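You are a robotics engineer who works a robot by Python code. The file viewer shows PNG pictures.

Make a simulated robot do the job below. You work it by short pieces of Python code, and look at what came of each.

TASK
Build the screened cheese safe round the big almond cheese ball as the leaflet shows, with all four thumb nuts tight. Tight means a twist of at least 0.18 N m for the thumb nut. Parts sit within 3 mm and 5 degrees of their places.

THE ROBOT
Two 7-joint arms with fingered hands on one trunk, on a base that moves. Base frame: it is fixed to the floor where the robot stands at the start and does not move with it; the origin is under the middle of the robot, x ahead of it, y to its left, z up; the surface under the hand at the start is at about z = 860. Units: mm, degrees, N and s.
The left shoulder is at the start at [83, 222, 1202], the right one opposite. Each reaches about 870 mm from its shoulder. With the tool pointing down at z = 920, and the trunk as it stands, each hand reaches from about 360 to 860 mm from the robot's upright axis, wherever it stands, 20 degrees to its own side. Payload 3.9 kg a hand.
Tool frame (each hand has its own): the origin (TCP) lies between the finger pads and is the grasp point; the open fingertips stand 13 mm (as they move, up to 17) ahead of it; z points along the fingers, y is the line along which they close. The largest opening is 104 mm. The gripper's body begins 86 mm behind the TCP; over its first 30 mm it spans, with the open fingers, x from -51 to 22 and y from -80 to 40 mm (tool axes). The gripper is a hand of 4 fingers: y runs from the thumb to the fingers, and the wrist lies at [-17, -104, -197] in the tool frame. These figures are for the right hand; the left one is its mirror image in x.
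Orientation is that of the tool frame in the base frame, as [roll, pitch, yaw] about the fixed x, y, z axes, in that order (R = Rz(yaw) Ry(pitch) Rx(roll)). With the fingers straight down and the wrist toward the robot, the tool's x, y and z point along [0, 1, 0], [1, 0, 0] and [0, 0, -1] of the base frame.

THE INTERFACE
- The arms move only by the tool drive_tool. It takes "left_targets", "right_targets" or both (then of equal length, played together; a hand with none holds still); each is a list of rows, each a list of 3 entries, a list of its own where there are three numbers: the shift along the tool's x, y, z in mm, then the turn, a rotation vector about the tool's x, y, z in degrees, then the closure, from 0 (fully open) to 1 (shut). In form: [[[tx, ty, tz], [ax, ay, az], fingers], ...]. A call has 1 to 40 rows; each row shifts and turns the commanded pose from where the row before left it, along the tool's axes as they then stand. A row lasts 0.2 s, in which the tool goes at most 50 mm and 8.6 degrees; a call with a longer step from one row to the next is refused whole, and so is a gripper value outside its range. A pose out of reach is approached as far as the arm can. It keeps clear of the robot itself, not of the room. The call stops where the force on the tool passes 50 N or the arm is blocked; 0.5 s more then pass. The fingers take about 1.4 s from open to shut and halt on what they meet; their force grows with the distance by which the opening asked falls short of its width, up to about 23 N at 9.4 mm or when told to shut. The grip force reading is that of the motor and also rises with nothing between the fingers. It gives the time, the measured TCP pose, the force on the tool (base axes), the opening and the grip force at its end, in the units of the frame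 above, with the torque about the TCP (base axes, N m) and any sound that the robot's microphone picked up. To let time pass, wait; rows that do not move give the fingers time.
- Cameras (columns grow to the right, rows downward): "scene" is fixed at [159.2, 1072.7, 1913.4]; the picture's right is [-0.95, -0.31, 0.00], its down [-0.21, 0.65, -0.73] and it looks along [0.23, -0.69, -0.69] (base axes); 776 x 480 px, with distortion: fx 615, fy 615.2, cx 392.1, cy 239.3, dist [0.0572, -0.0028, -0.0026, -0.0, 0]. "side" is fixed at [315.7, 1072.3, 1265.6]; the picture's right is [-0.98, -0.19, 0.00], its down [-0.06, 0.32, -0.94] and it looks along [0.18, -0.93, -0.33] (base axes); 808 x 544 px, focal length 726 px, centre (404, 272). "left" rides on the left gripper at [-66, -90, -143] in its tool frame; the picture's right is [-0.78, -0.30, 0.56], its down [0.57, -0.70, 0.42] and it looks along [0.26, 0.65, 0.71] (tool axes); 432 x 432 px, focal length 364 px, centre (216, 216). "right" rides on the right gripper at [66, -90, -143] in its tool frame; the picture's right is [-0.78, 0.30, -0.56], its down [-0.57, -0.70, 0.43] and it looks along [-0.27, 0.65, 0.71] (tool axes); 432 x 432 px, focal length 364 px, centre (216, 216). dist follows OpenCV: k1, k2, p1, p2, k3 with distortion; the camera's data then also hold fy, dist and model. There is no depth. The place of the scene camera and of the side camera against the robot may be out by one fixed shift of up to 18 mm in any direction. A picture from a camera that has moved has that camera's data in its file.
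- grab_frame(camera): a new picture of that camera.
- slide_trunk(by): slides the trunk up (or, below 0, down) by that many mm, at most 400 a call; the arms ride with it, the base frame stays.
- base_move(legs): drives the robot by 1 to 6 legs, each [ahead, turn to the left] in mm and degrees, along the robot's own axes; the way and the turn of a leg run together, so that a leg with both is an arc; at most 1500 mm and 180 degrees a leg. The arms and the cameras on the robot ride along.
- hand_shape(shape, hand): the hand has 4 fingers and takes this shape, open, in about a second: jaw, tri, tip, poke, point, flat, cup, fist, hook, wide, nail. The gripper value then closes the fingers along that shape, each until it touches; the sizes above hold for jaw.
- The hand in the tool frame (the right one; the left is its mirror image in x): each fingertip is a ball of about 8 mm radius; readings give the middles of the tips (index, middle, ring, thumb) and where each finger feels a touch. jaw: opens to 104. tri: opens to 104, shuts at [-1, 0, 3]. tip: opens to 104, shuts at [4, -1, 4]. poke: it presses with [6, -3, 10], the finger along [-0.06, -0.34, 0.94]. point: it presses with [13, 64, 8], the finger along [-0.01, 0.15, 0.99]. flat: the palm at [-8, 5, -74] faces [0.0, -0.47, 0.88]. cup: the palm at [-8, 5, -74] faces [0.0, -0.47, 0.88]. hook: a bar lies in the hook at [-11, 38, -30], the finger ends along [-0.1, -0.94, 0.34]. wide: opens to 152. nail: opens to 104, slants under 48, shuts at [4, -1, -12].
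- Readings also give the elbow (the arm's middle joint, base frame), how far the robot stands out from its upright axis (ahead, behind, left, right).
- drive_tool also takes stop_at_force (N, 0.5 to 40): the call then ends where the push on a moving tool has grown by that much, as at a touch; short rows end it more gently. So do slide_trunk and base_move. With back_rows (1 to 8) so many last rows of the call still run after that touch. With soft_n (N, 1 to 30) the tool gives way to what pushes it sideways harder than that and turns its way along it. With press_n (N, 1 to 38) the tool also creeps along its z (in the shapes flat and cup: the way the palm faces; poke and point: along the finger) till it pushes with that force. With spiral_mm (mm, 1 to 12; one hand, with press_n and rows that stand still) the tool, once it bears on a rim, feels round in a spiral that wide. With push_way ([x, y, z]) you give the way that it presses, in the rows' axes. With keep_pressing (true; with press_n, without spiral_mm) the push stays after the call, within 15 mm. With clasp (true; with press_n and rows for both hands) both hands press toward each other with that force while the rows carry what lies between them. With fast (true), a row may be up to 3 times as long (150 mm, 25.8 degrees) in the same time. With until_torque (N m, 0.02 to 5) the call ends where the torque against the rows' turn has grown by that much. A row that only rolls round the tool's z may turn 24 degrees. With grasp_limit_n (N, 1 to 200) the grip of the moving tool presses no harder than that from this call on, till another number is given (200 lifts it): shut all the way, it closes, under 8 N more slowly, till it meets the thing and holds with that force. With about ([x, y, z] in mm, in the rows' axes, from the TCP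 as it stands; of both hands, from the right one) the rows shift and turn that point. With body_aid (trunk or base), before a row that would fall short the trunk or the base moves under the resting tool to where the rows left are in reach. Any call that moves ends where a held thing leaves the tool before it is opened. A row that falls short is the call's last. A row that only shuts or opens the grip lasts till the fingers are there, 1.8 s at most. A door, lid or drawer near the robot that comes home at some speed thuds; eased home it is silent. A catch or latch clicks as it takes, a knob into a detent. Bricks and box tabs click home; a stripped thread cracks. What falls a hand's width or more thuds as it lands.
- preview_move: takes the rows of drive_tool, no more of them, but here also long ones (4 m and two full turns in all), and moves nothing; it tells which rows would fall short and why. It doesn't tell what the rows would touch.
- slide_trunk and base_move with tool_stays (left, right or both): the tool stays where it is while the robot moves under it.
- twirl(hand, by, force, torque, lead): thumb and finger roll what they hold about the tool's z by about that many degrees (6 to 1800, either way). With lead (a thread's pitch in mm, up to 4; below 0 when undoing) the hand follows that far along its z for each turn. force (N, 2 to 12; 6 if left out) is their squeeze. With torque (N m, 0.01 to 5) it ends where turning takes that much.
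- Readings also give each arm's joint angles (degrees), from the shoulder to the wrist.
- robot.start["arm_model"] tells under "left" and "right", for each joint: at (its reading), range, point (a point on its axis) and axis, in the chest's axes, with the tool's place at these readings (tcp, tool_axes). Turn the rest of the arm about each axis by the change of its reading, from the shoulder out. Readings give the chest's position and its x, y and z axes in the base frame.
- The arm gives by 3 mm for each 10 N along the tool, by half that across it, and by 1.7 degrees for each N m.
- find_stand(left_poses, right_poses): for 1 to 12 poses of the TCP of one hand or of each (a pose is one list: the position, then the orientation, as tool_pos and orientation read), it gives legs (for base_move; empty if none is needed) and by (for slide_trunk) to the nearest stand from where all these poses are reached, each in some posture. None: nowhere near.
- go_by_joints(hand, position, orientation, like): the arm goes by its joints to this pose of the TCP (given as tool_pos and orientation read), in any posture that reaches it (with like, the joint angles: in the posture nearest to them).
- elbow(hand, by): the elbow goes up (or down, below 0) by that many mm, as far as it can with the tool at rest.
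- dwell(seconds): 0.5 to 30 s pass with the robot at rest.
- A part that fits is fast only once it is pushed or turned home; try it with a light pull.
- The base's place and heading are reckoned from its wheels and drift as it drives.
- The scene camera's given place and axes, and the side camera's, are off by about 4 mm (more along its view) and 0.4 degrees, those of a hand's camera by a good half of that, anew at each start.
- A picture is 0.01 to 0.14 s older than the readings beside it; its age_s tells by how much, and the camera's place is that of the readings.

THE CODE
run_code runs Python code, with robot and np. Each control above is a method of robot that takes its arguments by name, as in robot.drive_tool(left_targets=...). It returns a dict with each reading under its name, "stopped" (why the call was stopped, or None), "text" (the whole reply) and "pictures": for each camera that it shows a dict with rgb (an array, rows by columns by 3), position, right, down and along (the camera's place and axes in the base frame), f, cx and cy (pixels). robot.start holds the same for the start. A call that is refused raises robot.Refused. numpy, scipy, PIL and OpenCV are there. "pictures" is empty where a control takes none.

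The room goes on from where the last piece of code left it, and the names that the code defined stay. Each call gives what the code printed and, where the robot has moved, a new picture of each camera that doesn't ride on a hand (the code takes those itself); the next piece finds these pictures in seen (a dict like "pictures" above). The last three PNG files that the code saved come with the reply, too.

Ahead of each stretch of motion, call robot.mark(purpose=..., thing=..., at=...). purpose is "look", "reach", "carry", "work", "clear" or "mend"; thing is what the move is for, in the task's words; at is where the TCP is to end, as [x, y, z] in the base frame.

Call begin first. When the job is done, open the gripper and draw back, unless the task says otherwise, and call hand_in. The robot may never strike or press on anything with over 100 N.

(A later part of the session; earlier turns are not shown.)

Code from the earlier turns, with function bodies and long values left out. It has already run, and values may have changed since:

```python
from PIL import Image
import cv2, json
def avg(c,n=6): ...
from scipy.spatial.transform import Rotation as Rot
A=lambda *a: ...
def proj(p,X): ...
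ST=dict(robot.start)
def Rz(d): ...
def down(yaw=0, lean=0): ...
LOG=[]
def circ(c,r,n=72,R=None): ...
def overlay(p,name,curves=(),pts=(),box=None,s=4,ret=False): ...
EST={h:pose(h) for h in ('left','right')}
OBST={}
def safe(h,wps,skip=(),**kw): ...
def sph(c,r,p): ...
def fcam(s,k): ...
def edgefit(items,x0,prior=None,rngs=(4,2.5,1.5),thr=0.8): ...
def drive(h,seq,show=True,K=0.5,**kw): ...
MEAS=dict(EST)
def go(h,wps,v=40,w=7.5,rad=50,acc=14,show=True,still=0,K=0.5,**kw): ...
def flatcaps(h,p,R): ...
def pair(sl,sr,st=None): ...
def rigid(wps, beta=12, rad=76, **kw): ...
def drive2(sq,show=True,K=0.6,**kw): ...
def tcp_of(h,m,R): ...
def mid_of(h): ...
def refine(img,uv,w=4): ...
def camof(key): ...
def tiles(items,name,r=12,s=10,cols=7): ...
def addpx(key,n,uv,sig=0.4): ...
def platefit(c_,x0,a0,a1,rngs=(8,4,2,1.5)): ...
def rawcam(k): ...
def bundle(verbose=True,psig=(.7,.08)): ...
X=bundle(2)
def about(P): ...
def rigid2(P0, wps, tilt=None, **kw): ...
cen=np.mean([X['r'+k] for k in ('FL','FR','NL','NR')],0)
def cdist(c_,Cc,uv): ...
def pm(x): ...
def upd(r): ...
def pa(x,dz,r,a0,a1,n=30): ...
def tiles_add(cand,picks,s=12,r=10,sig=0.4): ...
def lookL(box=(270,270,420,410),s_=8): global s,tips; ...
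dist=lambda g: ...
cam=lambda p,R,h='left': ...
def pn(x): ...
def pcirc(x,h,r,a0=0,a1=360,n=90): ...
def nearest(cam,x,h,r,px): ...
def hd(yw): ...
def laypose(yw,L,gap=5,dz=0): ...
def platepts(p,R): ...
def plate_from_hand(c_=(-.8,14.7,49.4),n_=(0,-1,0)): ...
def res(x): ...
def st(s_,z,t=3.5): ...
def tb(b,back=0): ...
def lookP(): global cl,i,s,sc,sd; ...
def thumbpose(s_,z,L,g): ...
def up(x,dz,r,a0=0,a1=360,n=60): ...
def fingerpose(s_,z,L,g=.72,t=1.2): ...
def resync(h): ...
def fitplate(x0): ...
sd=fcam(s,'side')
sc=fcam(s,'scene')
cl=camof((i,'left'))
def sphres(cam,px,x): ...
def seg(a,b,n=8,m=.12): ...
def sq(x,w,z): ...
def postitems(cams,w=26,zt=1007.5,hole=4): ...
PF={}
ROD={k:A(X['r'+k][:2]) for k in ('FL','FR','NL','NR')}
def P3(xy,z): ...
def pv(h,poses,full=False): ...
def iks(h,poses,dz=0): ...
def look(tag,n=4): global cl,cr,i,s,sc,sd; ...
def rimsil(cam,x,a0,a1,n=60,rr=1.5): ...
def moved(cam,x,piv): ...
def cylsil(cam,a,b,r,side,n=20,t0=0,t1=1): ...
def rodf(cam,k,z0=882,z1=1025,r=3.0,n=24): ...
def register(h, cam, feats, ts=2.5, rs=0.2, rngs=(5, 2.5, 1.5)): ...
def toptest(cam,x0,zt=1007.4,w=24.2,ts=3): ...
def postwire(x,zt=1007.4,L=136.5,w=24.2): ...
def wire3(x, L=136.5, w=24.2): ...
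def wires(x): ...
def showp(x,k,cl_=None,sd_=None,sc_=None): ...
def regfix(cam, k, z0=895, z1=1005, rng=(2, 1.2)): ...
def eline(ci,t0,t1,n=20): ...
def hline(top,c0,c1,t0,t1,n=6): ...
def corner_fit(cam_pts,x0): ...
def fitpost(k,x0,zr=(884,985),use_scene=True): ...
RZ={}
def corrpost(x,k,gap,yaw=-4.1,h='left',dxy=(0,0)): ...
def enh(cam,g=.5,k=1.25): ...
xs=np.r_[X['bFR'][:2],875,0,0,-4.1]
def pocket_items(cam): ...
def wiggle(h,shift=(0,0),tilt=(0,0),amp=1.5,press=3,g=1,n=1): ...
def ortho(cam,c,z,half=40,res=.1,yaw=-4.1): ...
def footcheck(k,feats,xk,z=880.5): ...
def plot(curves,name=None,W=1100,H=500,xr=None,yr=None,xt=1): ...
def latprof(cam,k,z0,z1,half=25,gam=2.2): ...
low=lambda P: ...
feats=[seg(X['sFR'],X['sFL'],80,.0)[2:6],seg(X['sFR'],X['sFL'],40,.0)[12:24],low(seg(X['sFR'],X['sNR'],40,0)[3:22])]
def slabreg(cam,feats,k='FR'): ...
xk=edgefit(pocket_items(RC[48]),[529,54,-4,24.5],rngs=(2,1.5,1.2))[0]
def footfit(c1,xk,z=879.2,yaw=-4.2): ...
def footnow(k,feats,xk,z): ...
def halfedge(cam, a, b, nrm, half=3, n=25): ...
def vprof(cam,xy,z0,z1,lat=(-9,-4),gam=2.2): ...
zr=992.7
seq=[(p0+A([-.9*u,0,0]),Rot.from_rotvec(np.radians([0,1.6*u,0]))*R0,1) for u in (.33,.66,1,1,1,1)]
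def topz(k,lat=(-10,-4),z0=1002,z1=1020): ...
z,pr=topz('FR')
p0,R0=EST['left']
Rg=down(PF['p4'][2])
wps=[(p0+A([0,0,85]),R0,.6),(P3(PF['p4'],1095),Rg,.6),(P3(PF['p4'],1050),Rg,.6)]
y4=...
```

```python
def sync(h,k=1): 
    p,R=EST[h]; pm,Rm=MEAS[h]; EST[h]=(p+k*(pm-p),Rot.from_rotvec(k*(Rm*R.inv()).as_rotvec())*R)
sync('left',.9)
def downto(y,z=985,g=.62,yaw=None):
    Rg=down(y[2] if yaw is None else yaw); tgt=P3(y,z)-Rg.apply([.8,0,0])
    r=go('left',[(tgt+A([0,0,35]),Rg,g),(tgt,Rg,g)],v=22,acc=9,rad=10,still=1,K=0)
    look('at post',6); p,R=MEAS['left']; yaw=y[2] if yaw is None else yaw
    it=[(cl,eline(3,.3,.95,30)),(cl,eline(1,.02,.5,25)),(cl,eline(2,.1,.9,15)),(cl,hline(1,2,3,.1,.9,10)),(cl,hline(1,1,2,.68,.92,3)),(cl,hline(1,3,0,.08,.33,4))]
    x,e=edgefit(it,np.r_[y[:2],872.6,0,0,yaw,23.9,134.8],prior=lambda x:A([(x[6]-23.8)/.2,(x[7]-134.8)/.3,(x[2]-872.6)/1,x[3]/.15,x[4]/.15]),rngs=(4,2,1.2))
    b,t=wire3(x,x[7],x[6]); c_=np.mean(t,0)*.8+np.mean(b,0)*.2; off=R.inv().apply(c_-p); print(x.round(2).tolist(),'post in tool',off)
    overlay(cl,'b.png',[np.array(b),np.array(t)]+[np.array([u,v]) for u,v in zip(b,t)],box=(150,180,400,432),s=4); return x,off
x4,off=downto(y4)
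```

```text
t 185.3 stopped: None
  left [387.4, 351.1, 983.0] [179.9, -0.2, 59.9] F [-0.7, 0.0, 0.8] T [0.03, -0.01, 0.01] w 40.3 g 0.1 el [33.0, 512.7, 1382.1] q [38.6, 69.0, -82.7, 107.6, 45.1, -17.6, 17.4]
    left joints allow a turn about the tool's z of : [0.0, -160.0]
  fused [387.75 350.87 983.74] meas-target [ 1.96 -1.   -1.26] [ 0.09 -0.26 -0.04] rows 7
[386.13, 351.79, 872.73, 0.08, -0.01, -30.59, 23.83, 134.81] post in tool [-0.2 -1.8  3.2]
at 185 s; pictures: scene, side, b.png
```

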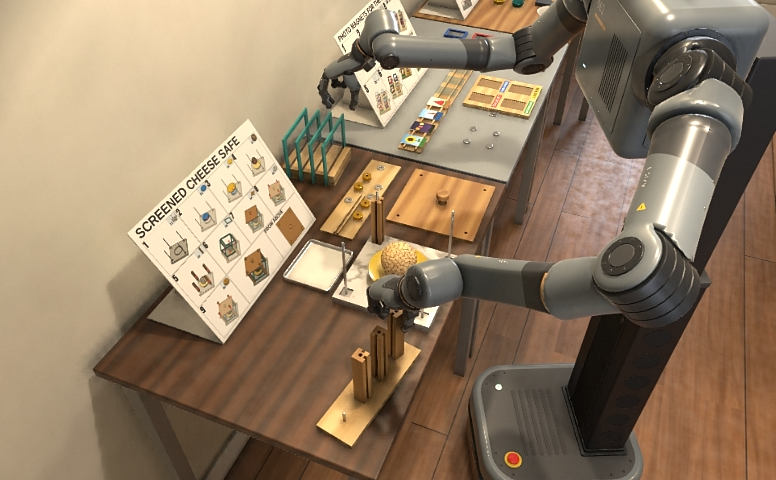

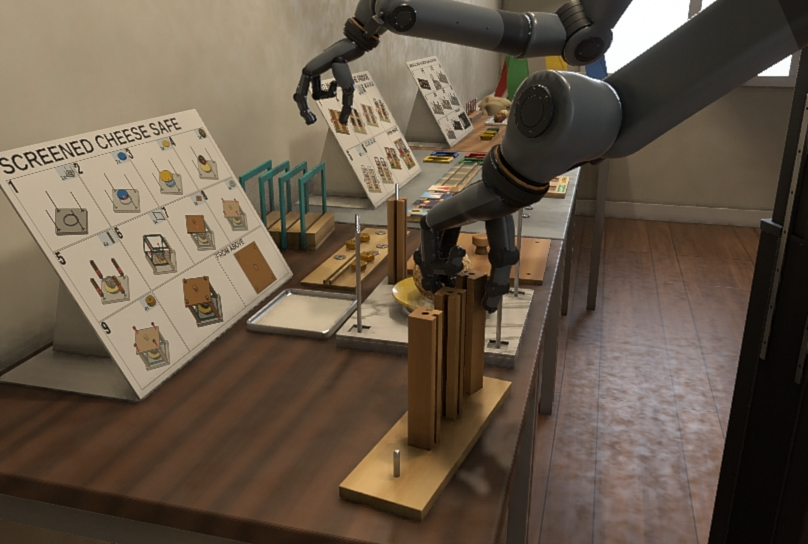

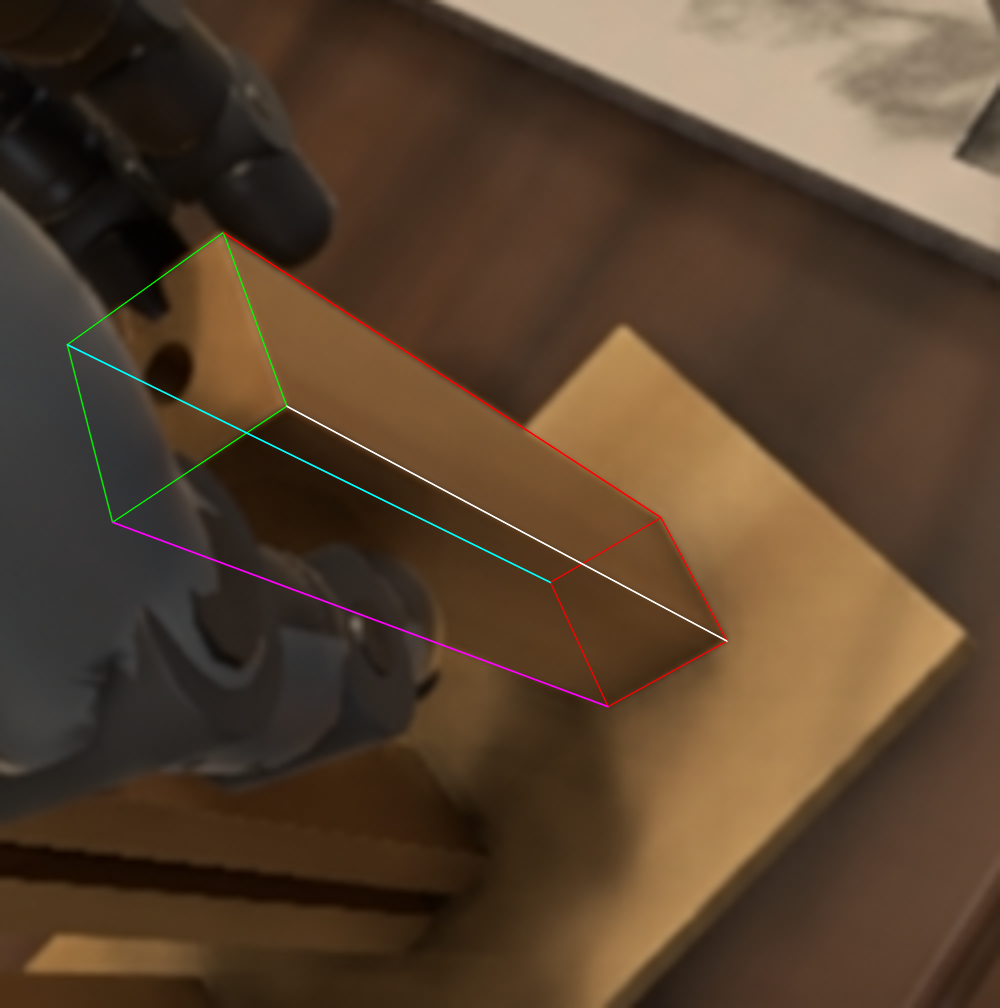

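```python
def grip_post(off):
    p0,R0=EST['left']; p1=p0+R0.apply([off[0]-1.1,off[1]-.5,0])
    r=drive('left',[(p1,R0,.69),(p1,R0,.75),(p1,R0,.79),(p1,R0,.86),(p1,R0,1),(p1,R0,1)],K=0,grasp_limit_n=20); print(ST['left_fingertips'])
def carry_post(pk,k,yaw0,mid):
    sync('left',.5); p0,R0=EST['left']; zb=MEAS['left'][0][2]-872.6
    Rf=Rz(-4.1-yaw0)*R0; tg=P3(ROD[k],1031.8+11+zb)
    wps=[(p0+A([0,0,75]),R0,1)]+[(A(m),Rz((-4.1-yaw0)*f)*R0,1) for m,f in mid]+[(tg+A([0,0,32]),Rf,1),(tg,Rf,1)]
    if safe('left',wps,skip=('post'+pk[1],),v=34,acc=9,rad=35):
        robot.mark(purpose='carry',thing='post',at=P3(ROD[k],988).round().tolist())
        r=go('left',wps,v=34,acc=9,rad=35,still=1,K=0); OBST.pop('post'+pk[1],None)
        look(pk+' over '+k,10); p,R=MEAS['left']; x0=np.r_[p+R.apply([1,0,zb]),0,0,-4.1]; showp(x0,k); return x0
grip_post(off)
x0=carry_post('p4','NR',-30.3,[((395,335,1175),.2)])
```

```text
t 187.6 stopped: None
  left [385.4, 350.8, 983.6] [179.8, -0.2, 59.9] F [0.2, -0.3, -0.1] T [-0.02, -0.01, 0.01] w 20.3 g 20.3 el [31.1, 508.5, 1383.1] q [38.1, 69.3, -82.4, 107.9, 44.6, -17.5, 17.6]
    left_mean force : [-0.04, -0.06, 0.25]
    left_touch : [[-8.1, 12.7, 3.2], [10.8, 13.0, 3.1], None, [-0.4, -10.8, 1.8]]
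    right_mean force : [0.01, 0.0, 0.09]
    left joints allow a turn about the tool's z of : [10.0, -160.0]
  fused [385.45 350.54 983.22] meas-target [ 2.3  -1.38 -1.78] [ 0.07 -0.27  0.02] rows 6
[[-8.2, 17.4, 3.9], [11.4, 17.6, 4.8], [30.2, -6.9, -62.0], [-0.2, -17.3, 1.8]]
check ({'upper': (310, 'post3'), 'fore': (149, 'post3'), 'hand': (60, 'post3'), 'cam': (134, 'rodNL')}, np.float64(0.1), array([ 41.,  34., -81., 136.,   8., -91.,  76.])) every row is in reach
t 191.7 stopped: None
  left [351.9, 66.4, 1153.0] [179.9, -0.1, 86.3] F [-0.3, -0.2, -0.4] T [-0.01, 0.04, -0.02] w 20.2 g 21.0 el [146.6, 421.4, 1301.1] q [44.7, 35.8, -83.8, 135.7, 9.9, -89.3, 79.6]
    left_touch : [[-7.9, 13.1, 1.9], [10.9, 13.2, 3.0], None, [-0.8, -10.9, 1.8]]
    left joints allow a turn about the tool's z of : [260.0, -30.0]
  fused [ 351.78   66.58 1153.01] meas-target [ 2.74 -0.15 -0.41] [-0.06 -0.05  0.09] rows 20
at 192 s; pictures: scene, side, b.png, a.png
```

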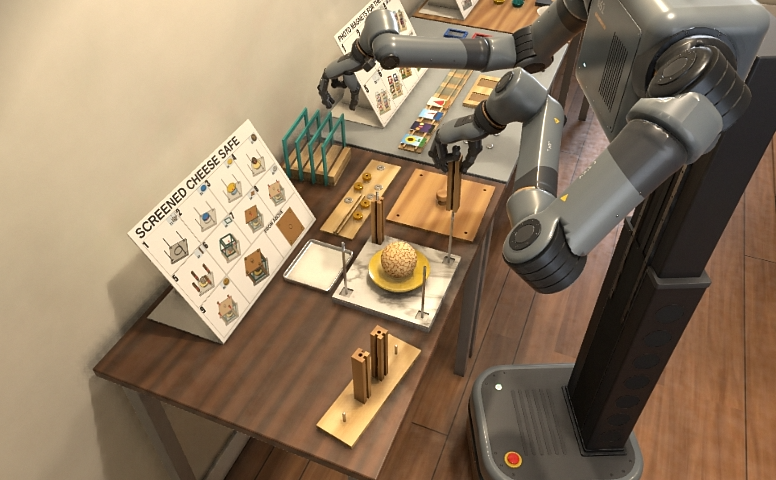

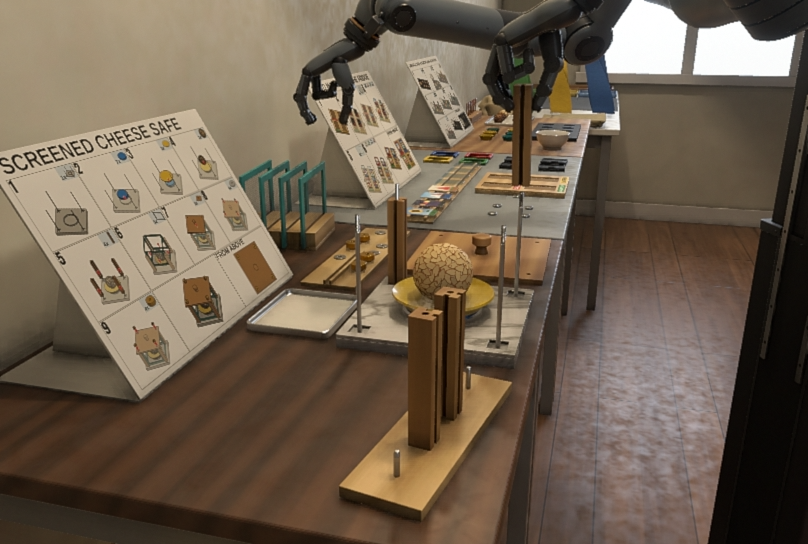

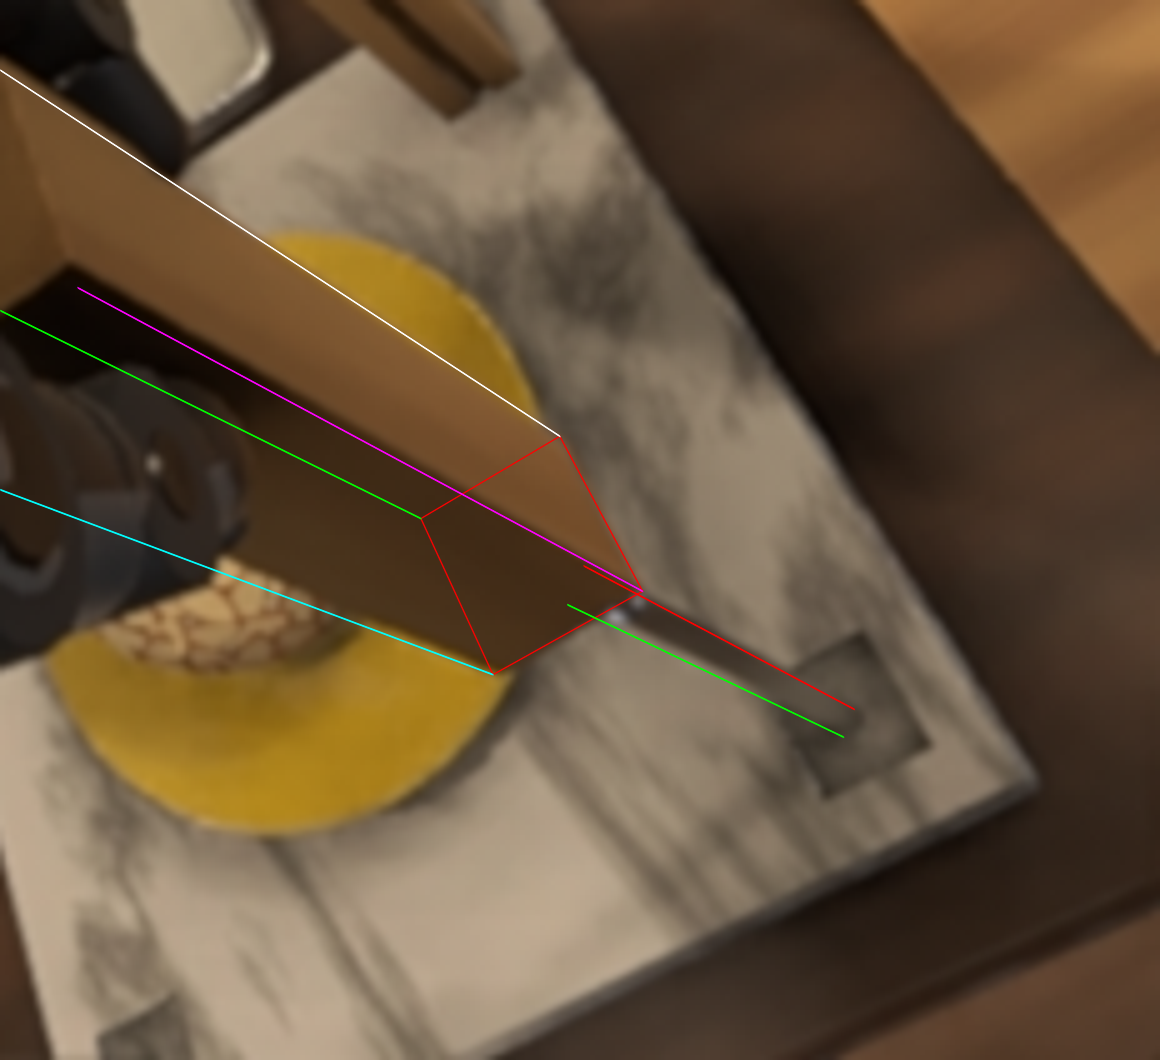

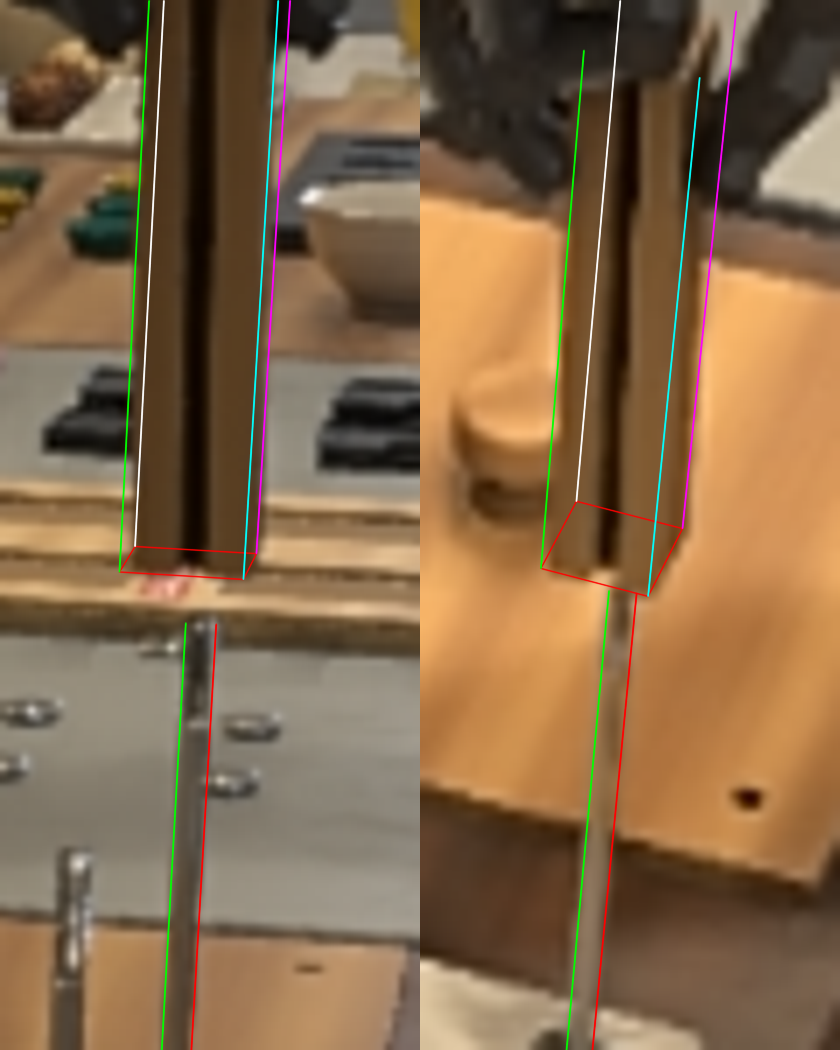

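```python
def fitpost(k,x0,zr=(884,985),use_scene=True,rngs=(2.5,1.6,1.2),t0=.03):
    c1,y1_,e1=regfix(cl,k,*zr,rng=(3,2,1.2)); c2,y2_,e2=regfix(sd,k,*RZ.get(k,(895,1005))); c3,y3_,e3=regfix(sc,k,*RZ.get(k,(895,1005)))
    with np.printoptions(precision=2): print('reg',y1_,y2_,y3_)
    it=[(c1,eline(3,.02,.9,30)),(c1,eline(1,.02,.55,25)),(c1,eline(2,.02,.85,15)),(c1,hline(0,2,3,.1,.9)),(c1,hline(0,1,2,.65,.92,3)),(c1,hline(1,2,3,.1,.9)),
        (c2,eline(0,t0,.7)),(c2,eline(2,t0,.7)),(c2,hline(0,0,1,.05,.33,3)),(c2,hline(0,0,1,.67,.95,3))]
    if use_scene: it+=[(c3,eline(0,t0,.65,12)),(c3,eline(2,t0,.65,12))]
    x,e=edgefit(it,np.r_[x0[:6],23.9,135],prior=lambda x:A([(x[6]-23.9)/.3,(x[7]-135)/.4]),rngs=rngs)
    with np.printoptions(precision=2): print('post',x,e,'sd',edgefit.sd,'\n bottom - rod top',x[:3]-A(X['r'+k]))
    showp(x,k,c1,c2,c3); return x
xi=x0.copy(); xi[0]-=1.5; xi[4]=2
xq2=fitpost('NR',xi,rngs=(3.5,2.5,1.6,1.2))
```

```text
reg [0.92 0.01 2.84] [-0.03 -0.04  2.95] [ 0.02 -0.08  2.97]
post [ 350.7    67.91 1042.46   -0.29    1.77   -3.61   23.49  134.97] 0.10530488857463488 sd [0.15 0.1  0.24 0.08 0.14 0.25 0.08 0.2 ] 
 bottom - rod top [ 1.66  1.18 10.97]
at 192 s; pictures: b.png, a.png
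```

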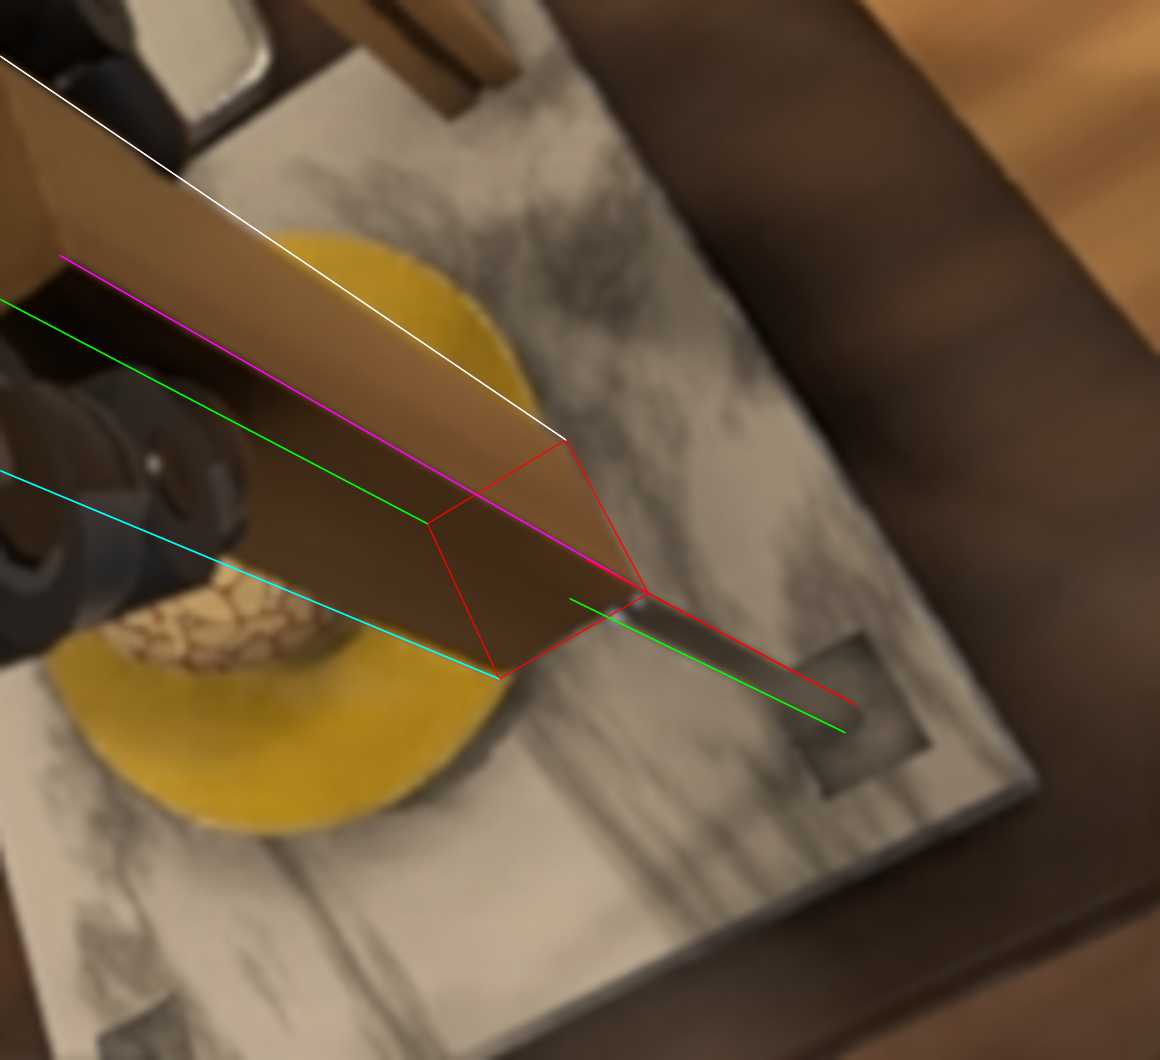

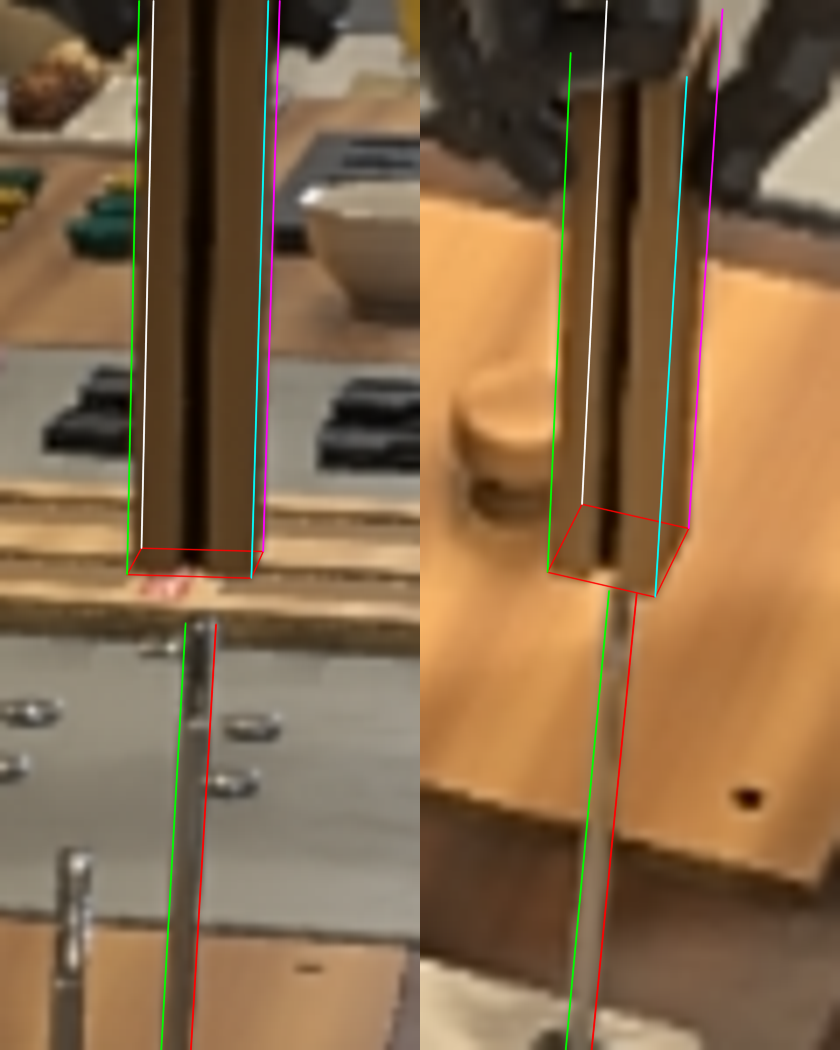

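```python
def aim(x,k):
    p1,R1,xe=corrpost(x,k,3.5)
    r=go('left',[(p1+A([0,0,3]),R1,1),(p1,R1,1)],v=3,w=1.5,acc=3,rad=1,still=1,K=0)
    look('aim '+k,10); return fitpost(k,xe)
xq2=aim(xq2,'NR')
```

```text
t 193.2 stopped: None
  left [345.7, 65.9, 1145.7] [178.5, -0.6, 85.8] F [0.4, 1.1, -0.4] T [0.03, -0.01, 0.0] w 20.2 g 20.4 el [143.6, 422.9, 1297.9] q [43.9, 36.2, -86.2, 135.7, 6.0, -88.6, 80.1]
    left_touch : [[-9.2, 12.7, 2.4], [10.8, 13.4, 2.5], None, [0.1, -10.0, 1.6]]
    left joints allow a turn about the tool's z of : [270.0, -30.0]
  fused [ 345.67   65.53 1145.41] meas-target [ 1.73  0.51 -0.51] [0.09 0.32 0.1 ] rows 6
reg [ 1.23 -0.11  2.81] [-0.03 -0.04  2.95] [ 0.05 -0.1   2.96]
post [ 347.93   68.38 1033.45   -0.05    0.51   -3.91   23.72  135.  ] 0.10662575699913694 sd [0.15 0.1  0.29 0.08 0.14 0.25 0.07 0.19] 
 bottom - rod top [-1.11  1.64  1.96]
at 193 s; pictures: scene, side, b.png, a.png
```

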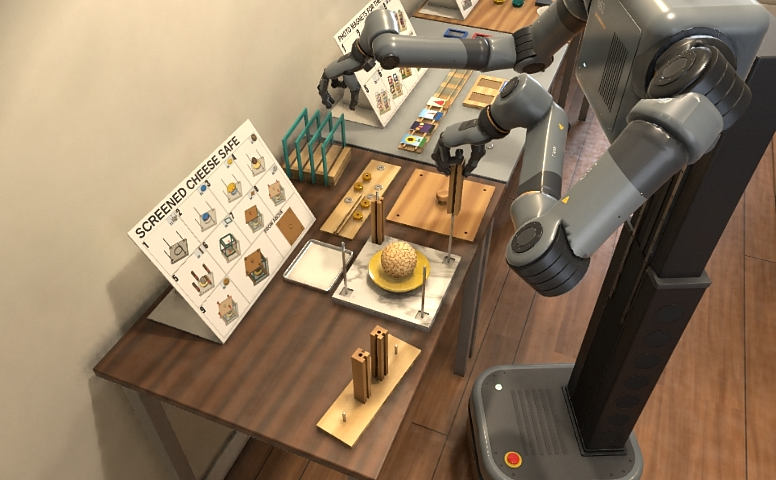

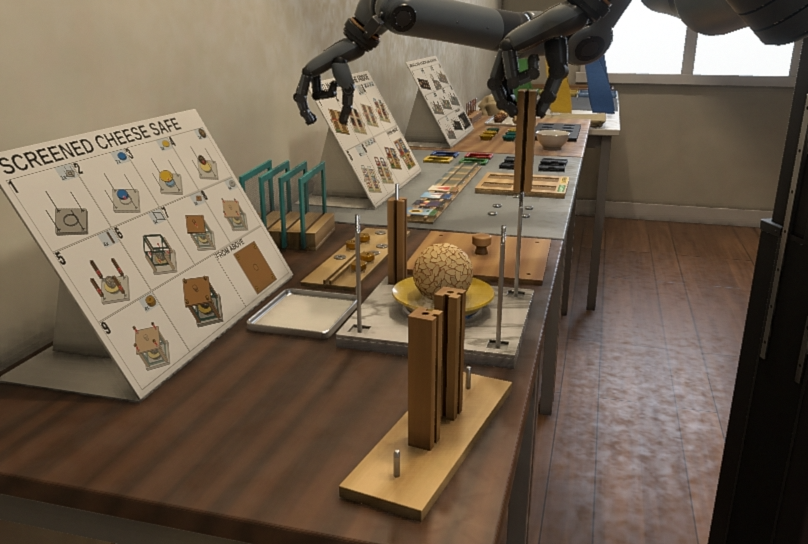

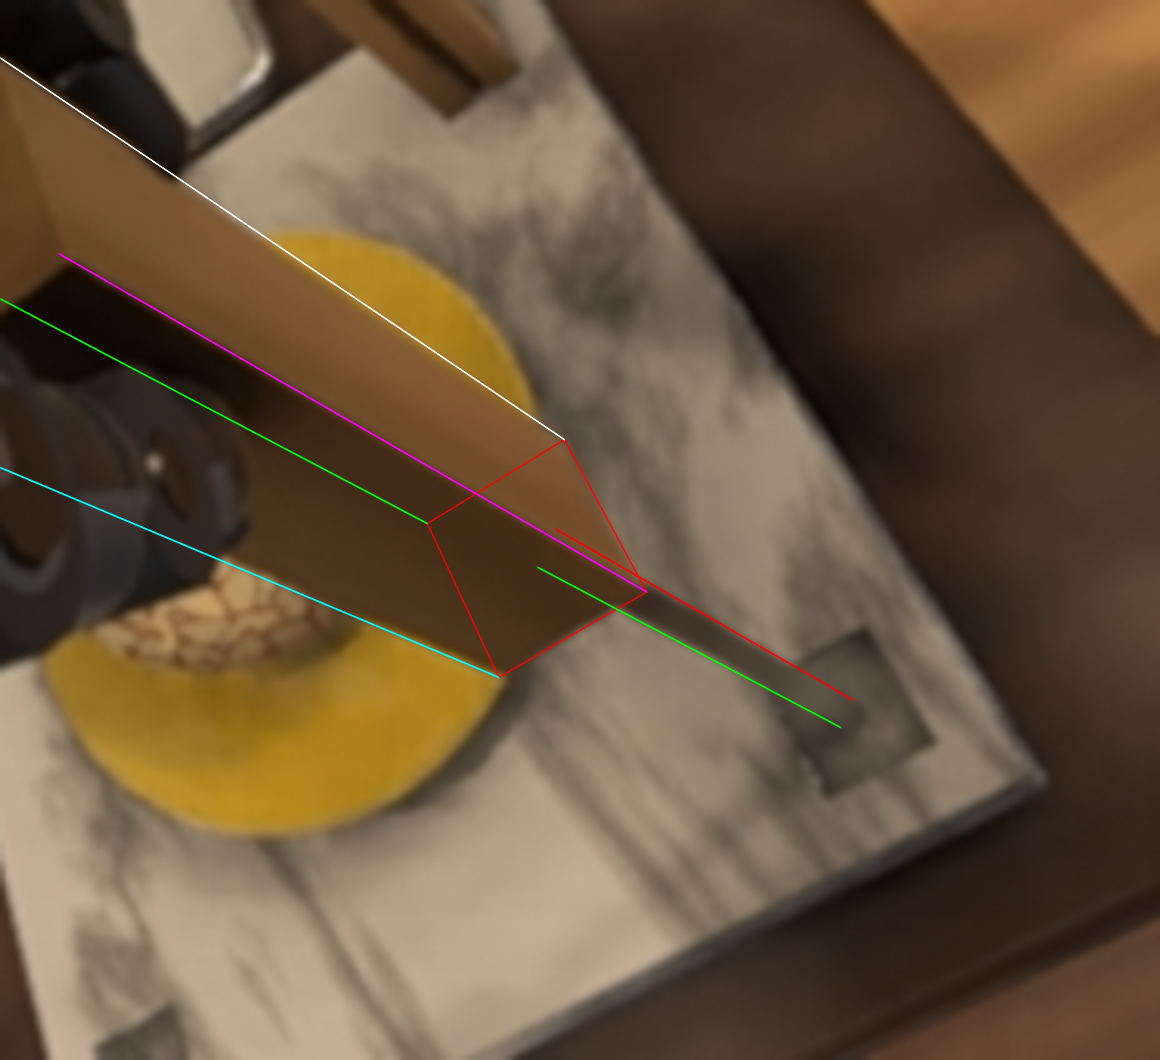

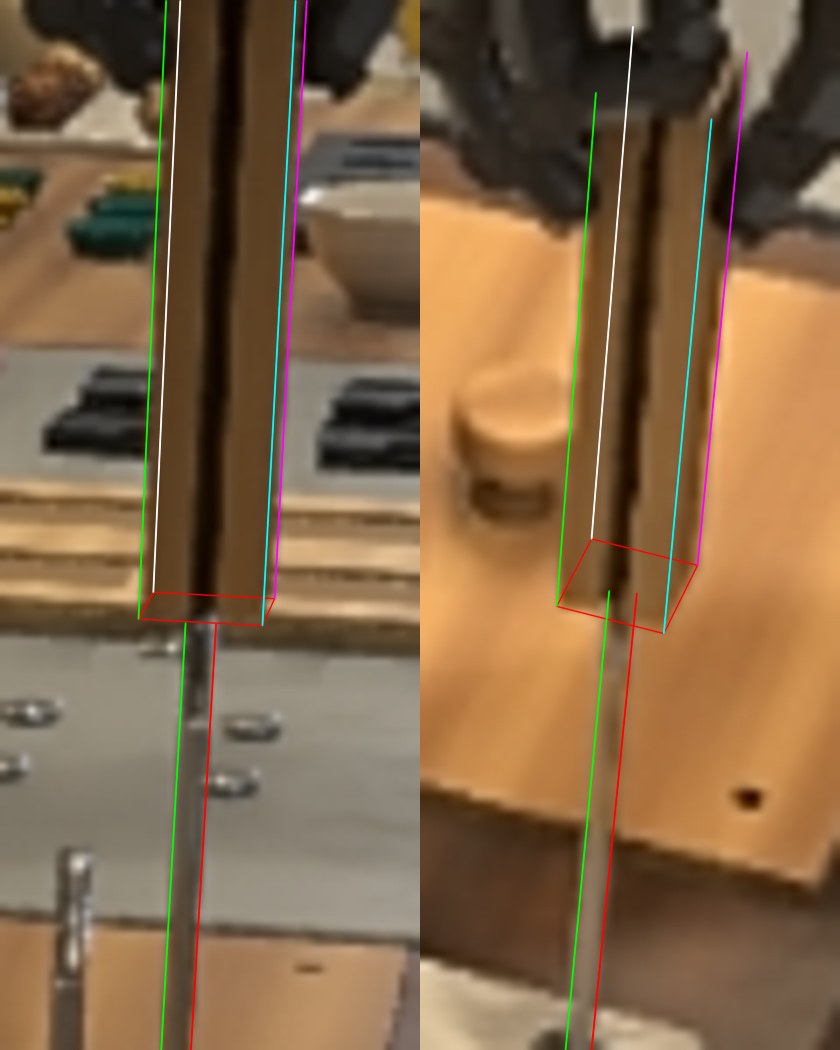

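```python
def enter(x,k,wait=2):
    p0,R0=EST['left']; gap=x[2]-X['r'+k][2]; zt=MEAS['left'][0][2]
    p1,R1,xe=corrpost(x,k,gap)
    seq=[(p1,R1,1)]*wait+[(p1-A([0,0,z]),R1,1) for z in np.array([.25,.6,1,1.4,1.9])*(gap+1.5)]+[(p1-A([0,0,gap+z]),R1,1) for z in (8,12,16)]
    r=drive('left',seq,K=0,stop_at_force=2.5)
    look('in '+k,10); return fitpost(k,np.r_[ROD[k],x[2]+MEAS['left'][0][2]-zt,0,0,-4.1],zr=(884,965))
xq2=enter(xq2,'NR')
```

```text
t 195.7 stopped: None
  left [345.1, 62.9, 1127.9] [177.6, -0.6, 85.8] F [0.0, -0.9, -0.5] T [0.01, -0.01, -0.01] w 20.2 g 19.5 el [137.0, 418.6, 1288.5] q [42.5, 35.6, -88.5, 133.3, 2.2, -86.5, 81.0]
    left_touch : [[-8.5, 12.7, 3.9], [10.6, 12.0, 2.3], None, [-0.3, -10.9, 1.5]]
    left joints allow a turn about the tool's z of : [80.0, -60.0]
  fused [ 344.94   62.54 1128.05] meas-target [ 0.9  -0.74  0.11] [ 0.03 -0.08  0.29] rows 10
reg [ 0.19 -0.02  2.9 ] [-0.03 -0.04  2.95] [ 0.06 -0.1   2.94]
post [ 349.76   66.25 1017.32    1.21   -0.78   -2.55   23.62  134.94] 0.10252257979464023 sd [0.16 0.1  0.29 0.08 0.16 0.24 0.08 0.23] 
 bottom - rod top [  0.72  -0.49 -14.17]
at 196 s; pictures: scene, side, b.png, a.png
```

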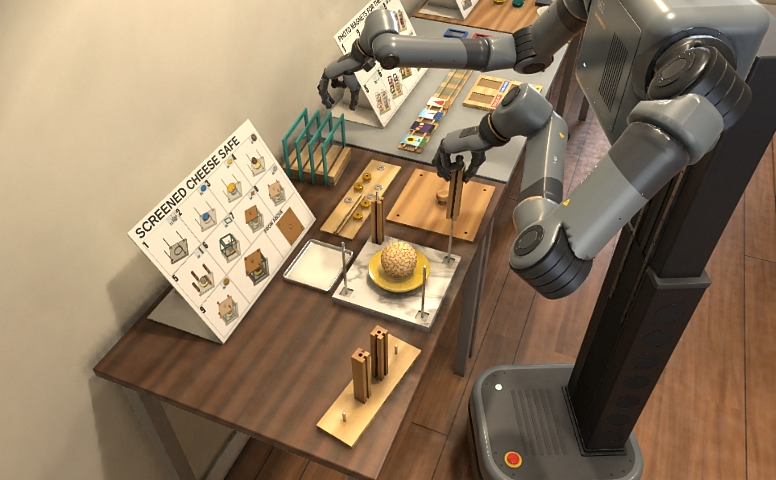

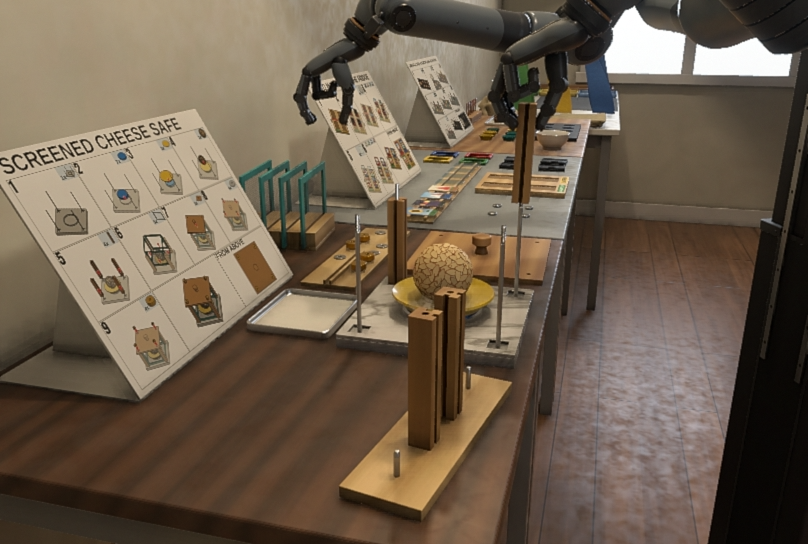

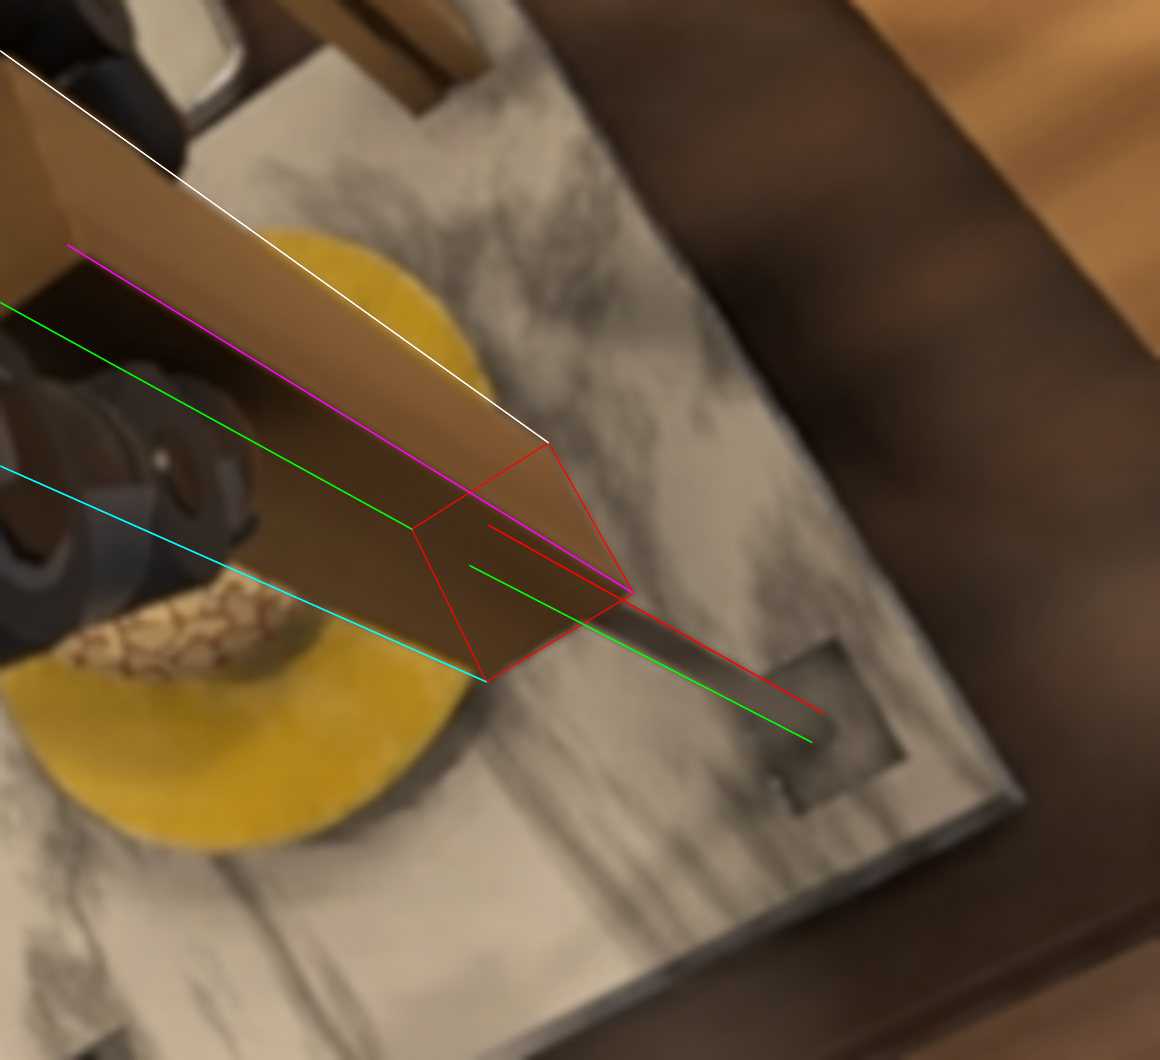

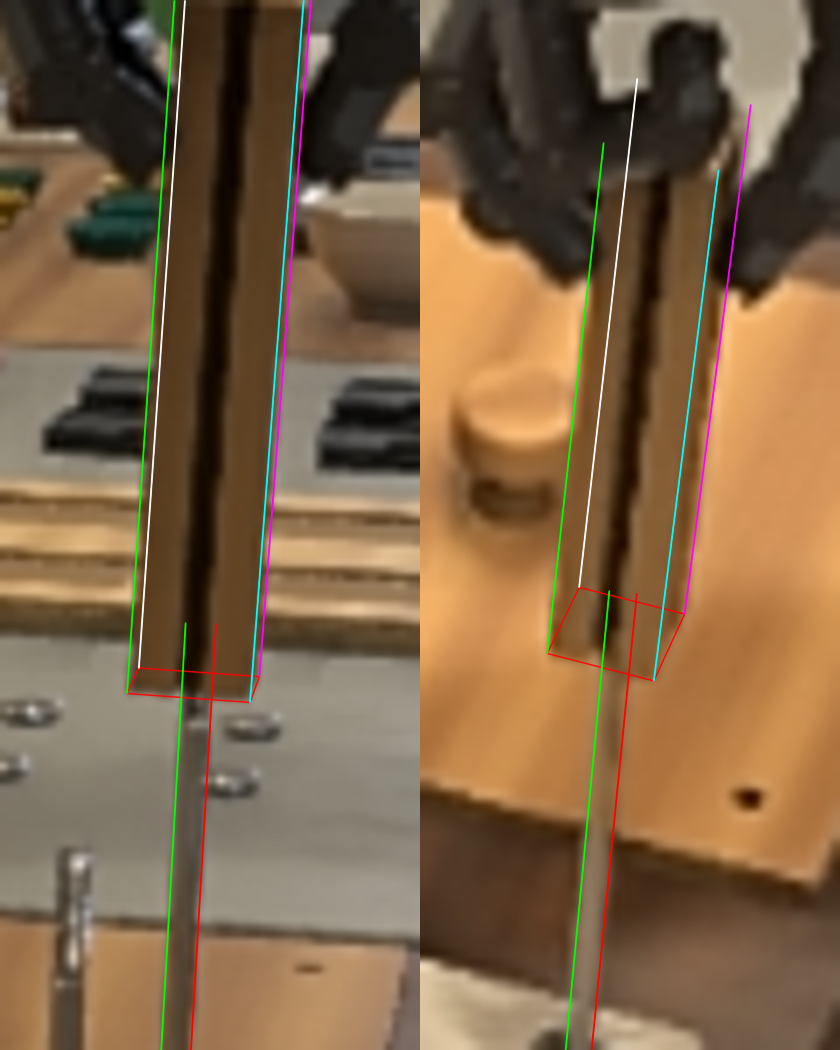

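```python
REF={}
def rundown(x,k,dtilt=(0,0),dyaw=0):
    REF[k]=regfix(cl,k,884,965,rng=(3,2,1.2))[0]
    p0,R0=EST['left']; hgt=MEAS['left'][0][2]-x[2]; R1=Rz(dyaw)*Rot.from_rotvec(np.radians([dtilt[0],dtilt[1],0]))*R0
    off=x[:2]-ROD[k]+hgt*np.radians([x[4],-x[3]]); d=A([-off[0],-off[1],0])
    p1=p0+d-A([0,0,18]); p2=p0+d-A([0,0,x[2]-886]); rundown.zrim=MEAS['left'][0][2]-(x[2]-879.2)
    r=go('left',[(p1,R1,1),(p2,R1,1)],v=18,acc=6,rad=5,K=0,show=False)
    r=drive('left',[(p2-A([0,0,z]),R1,1) for z in (2.5,4.5,6,7.3,8.6,10,11.4,12.8,14.2,15.6)],K=0,stop_at_force=3)
    print('below rim by',rundown.zrim-MEAS['left'][0][2])
def eccreg(cam,k,half=70,res=.35):
    ref=REF[k]; c=ROD[k]
    def prep(c_):
        o=ortho(c_,c,879.2,half=half,res=res).astype(np.float32).mean(2); o=np.log(o+8); return cv2.GaussianBlur(o,(0,0),2.2)-cv2.GaussianBlur(o,(0,0),9)
    n=int(2*half/res); g=(np.arange(n)+.5)*res-half; U,V=np.meshgrid(g,g); P=P3(c,879.2)+(-V)[...,None]*hd(-4.1)+(-U)[...,None]*hd(85.9)
    L=Rz(4.1).apply((P-P3(cen,879.2)).reshape(-1,3)).reshape(n,n,3); m=(np.abs(L[...,0])<106)&(np.abs(L[...,1])<106)
    for c_ in (ref,cam):
        uv=proj(c_,P); m&=(uv>4).all(2)&(uv<428).all(2); occ=np.zeros((432,432),np.uint8)
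        for pts in (np.vstack([circ(P3(c,879),24),circ(P3(c,c_['position'][2]-115),20)]),np.vstack([circ(P3(cen,907),77),circ(P3(cen,879),74)]),sph(A([445,150,933.5]),46,c_)):
            cv2.fillConvexPoly(occ,cv2.convexHull(np.round(proj(c_,pts)).astype(np.int32)),1)
        cv2.fillConvexPoly(occ,np.int32([[0,115],[130,115],[250,240],[262,360],[140,400],[0,400]]),1)
        ui=np.clip(uv.astype(int),0,431); m&=occ[ui[...,1],ui[...,0]]==0
    a,b=prep(ref),prep(cam); best=None
    from scipy.ndimage import shift as ndshift
    f=lambda d:-np.corrcoef(a[m],ndshift(b,d,order=1)[m])[0,1]
    from scipy.optimize import minimize
    sol=minimize(f,[0,0],method='Nelder-Mead',options=dict(xatol=.02,initial_simplex=[[0,0],[2,0],[0,2]])); d=sol.x*res
    sh=-d[0]*hd(-4.1)-d[1]*hd(85.9); print('ecc',sh,round(-sol.fun,2),m.sum()); return moved(cam,np.r_[sh,0,0,0],P3(c,879.2))
def footoff(k,z=879.3,use_scene=True,t0=.03):
    look('foot '+k,10); c1=eccreg(cl,k); c2,c3=FIX[k]; c2=dict(c2,rgb=sd['rgb']); c3=dict(c3,rgb=sc['rgb'])
    it=[(c1,eline(3,.04,.9,30)),(c1,eline(1,.03,.55,25)),(c1,eline(2,.04,.85,15)),(c1,hline(1,2,3,.1,.9,10)),(c1,hline(1,1,2,.68,.92,3)),(c2,eline(0,t0,.7,30)),(c2,eline(2,t0,.7,30))]
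    if use_scene: it+=[(c3,eline(0,t0,.65,12)),(c3,eline(2,t0,.65,12))]
    x,e=edgefit(it,np.r_[ROD[k],z,0,0,-4.1,23.7,135],prior=lambda x:A([(x[6]-23.7)/.2,(x[7]-135)/.4,(x[2]-z)/1]),rngs=(2.5,1.6,1.2))
    off=x[:2]-A(X['b'+k][:2]); print('foot off',off.round(2).tolist(),'z',x[2].round(1),'tilt,yaw',x[3:6].round(2).tolist(),'sd',edgefit.sd[:6].round(2).tolist())
    o=ortho(enh(c1,.45,1.45),X['b'+k][:2],879.2,half=28,res=.1); n=o.shape[0]; cv2.rectangle(o,(n//2-125,n//2-125),(n//2+125,n//2+125),(255,0,0),1)
    u=np.round(np.ravel(proj(c2,P3(ROD[k],945)))); b,t=wire3(x,135,24); o2=overlay(c2,'',[np.array([u_,v_]) for u_,v_ in zip(b,t)],box=(u[0]-25,u[1]-70,u[0]+25,u[1]+70),s=4,ret=True)
    Image.fromarray(np.hstack([o,o2])).save('b.png'); return x,off
FIX={k:(regfix(fcam(LOG[47],'side'),k)[0],regfix(fcam(LOG[47],'scene'),k)[0]) for k in ('NR','FL','NL')}
rundown(xq2,'NR',dtilt=(0,.3))
xf,off=footoff('NR')
```

```text
t 200.6 stopped: None
  left [346.6, 66.2, 981.8] [178.1, -0.3, 85.7] F [0.5, 0.2, -0.5] T [0.0, 0.04, 0.0] w 20.2 g 19.6 el [110.7, 400.7, 1256.8] q [35.6, 32.5, -97.5, 110.6, -10.6, -67.6, 88.6]
    left_touch : [[-8.9, 13.3, 2.7], [10.9, 11.5, 3.8], None, [-0.1, -11.5, 2.3]]
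    left joints allow a turn about the tool's z of : [180.0, -80.0]
  fused [346.35  65.86 982.61] meas-target [ 1.53 -0.24  1.6 ] [-0.24  0.1   0.24] rows 10
below rim by 7.3138820040621795
ecc [-0.2 -0.2 -0. ] 0.9 9478
foot off [-0.74, 0.33] z 879.3 tilt,yaw [0.06, 0.55, -2.97] sd [0.27, 0.18, 0.41, 0.15, 0.24, 0.31]
at 201 s; pictures: scene, side, b.png
```

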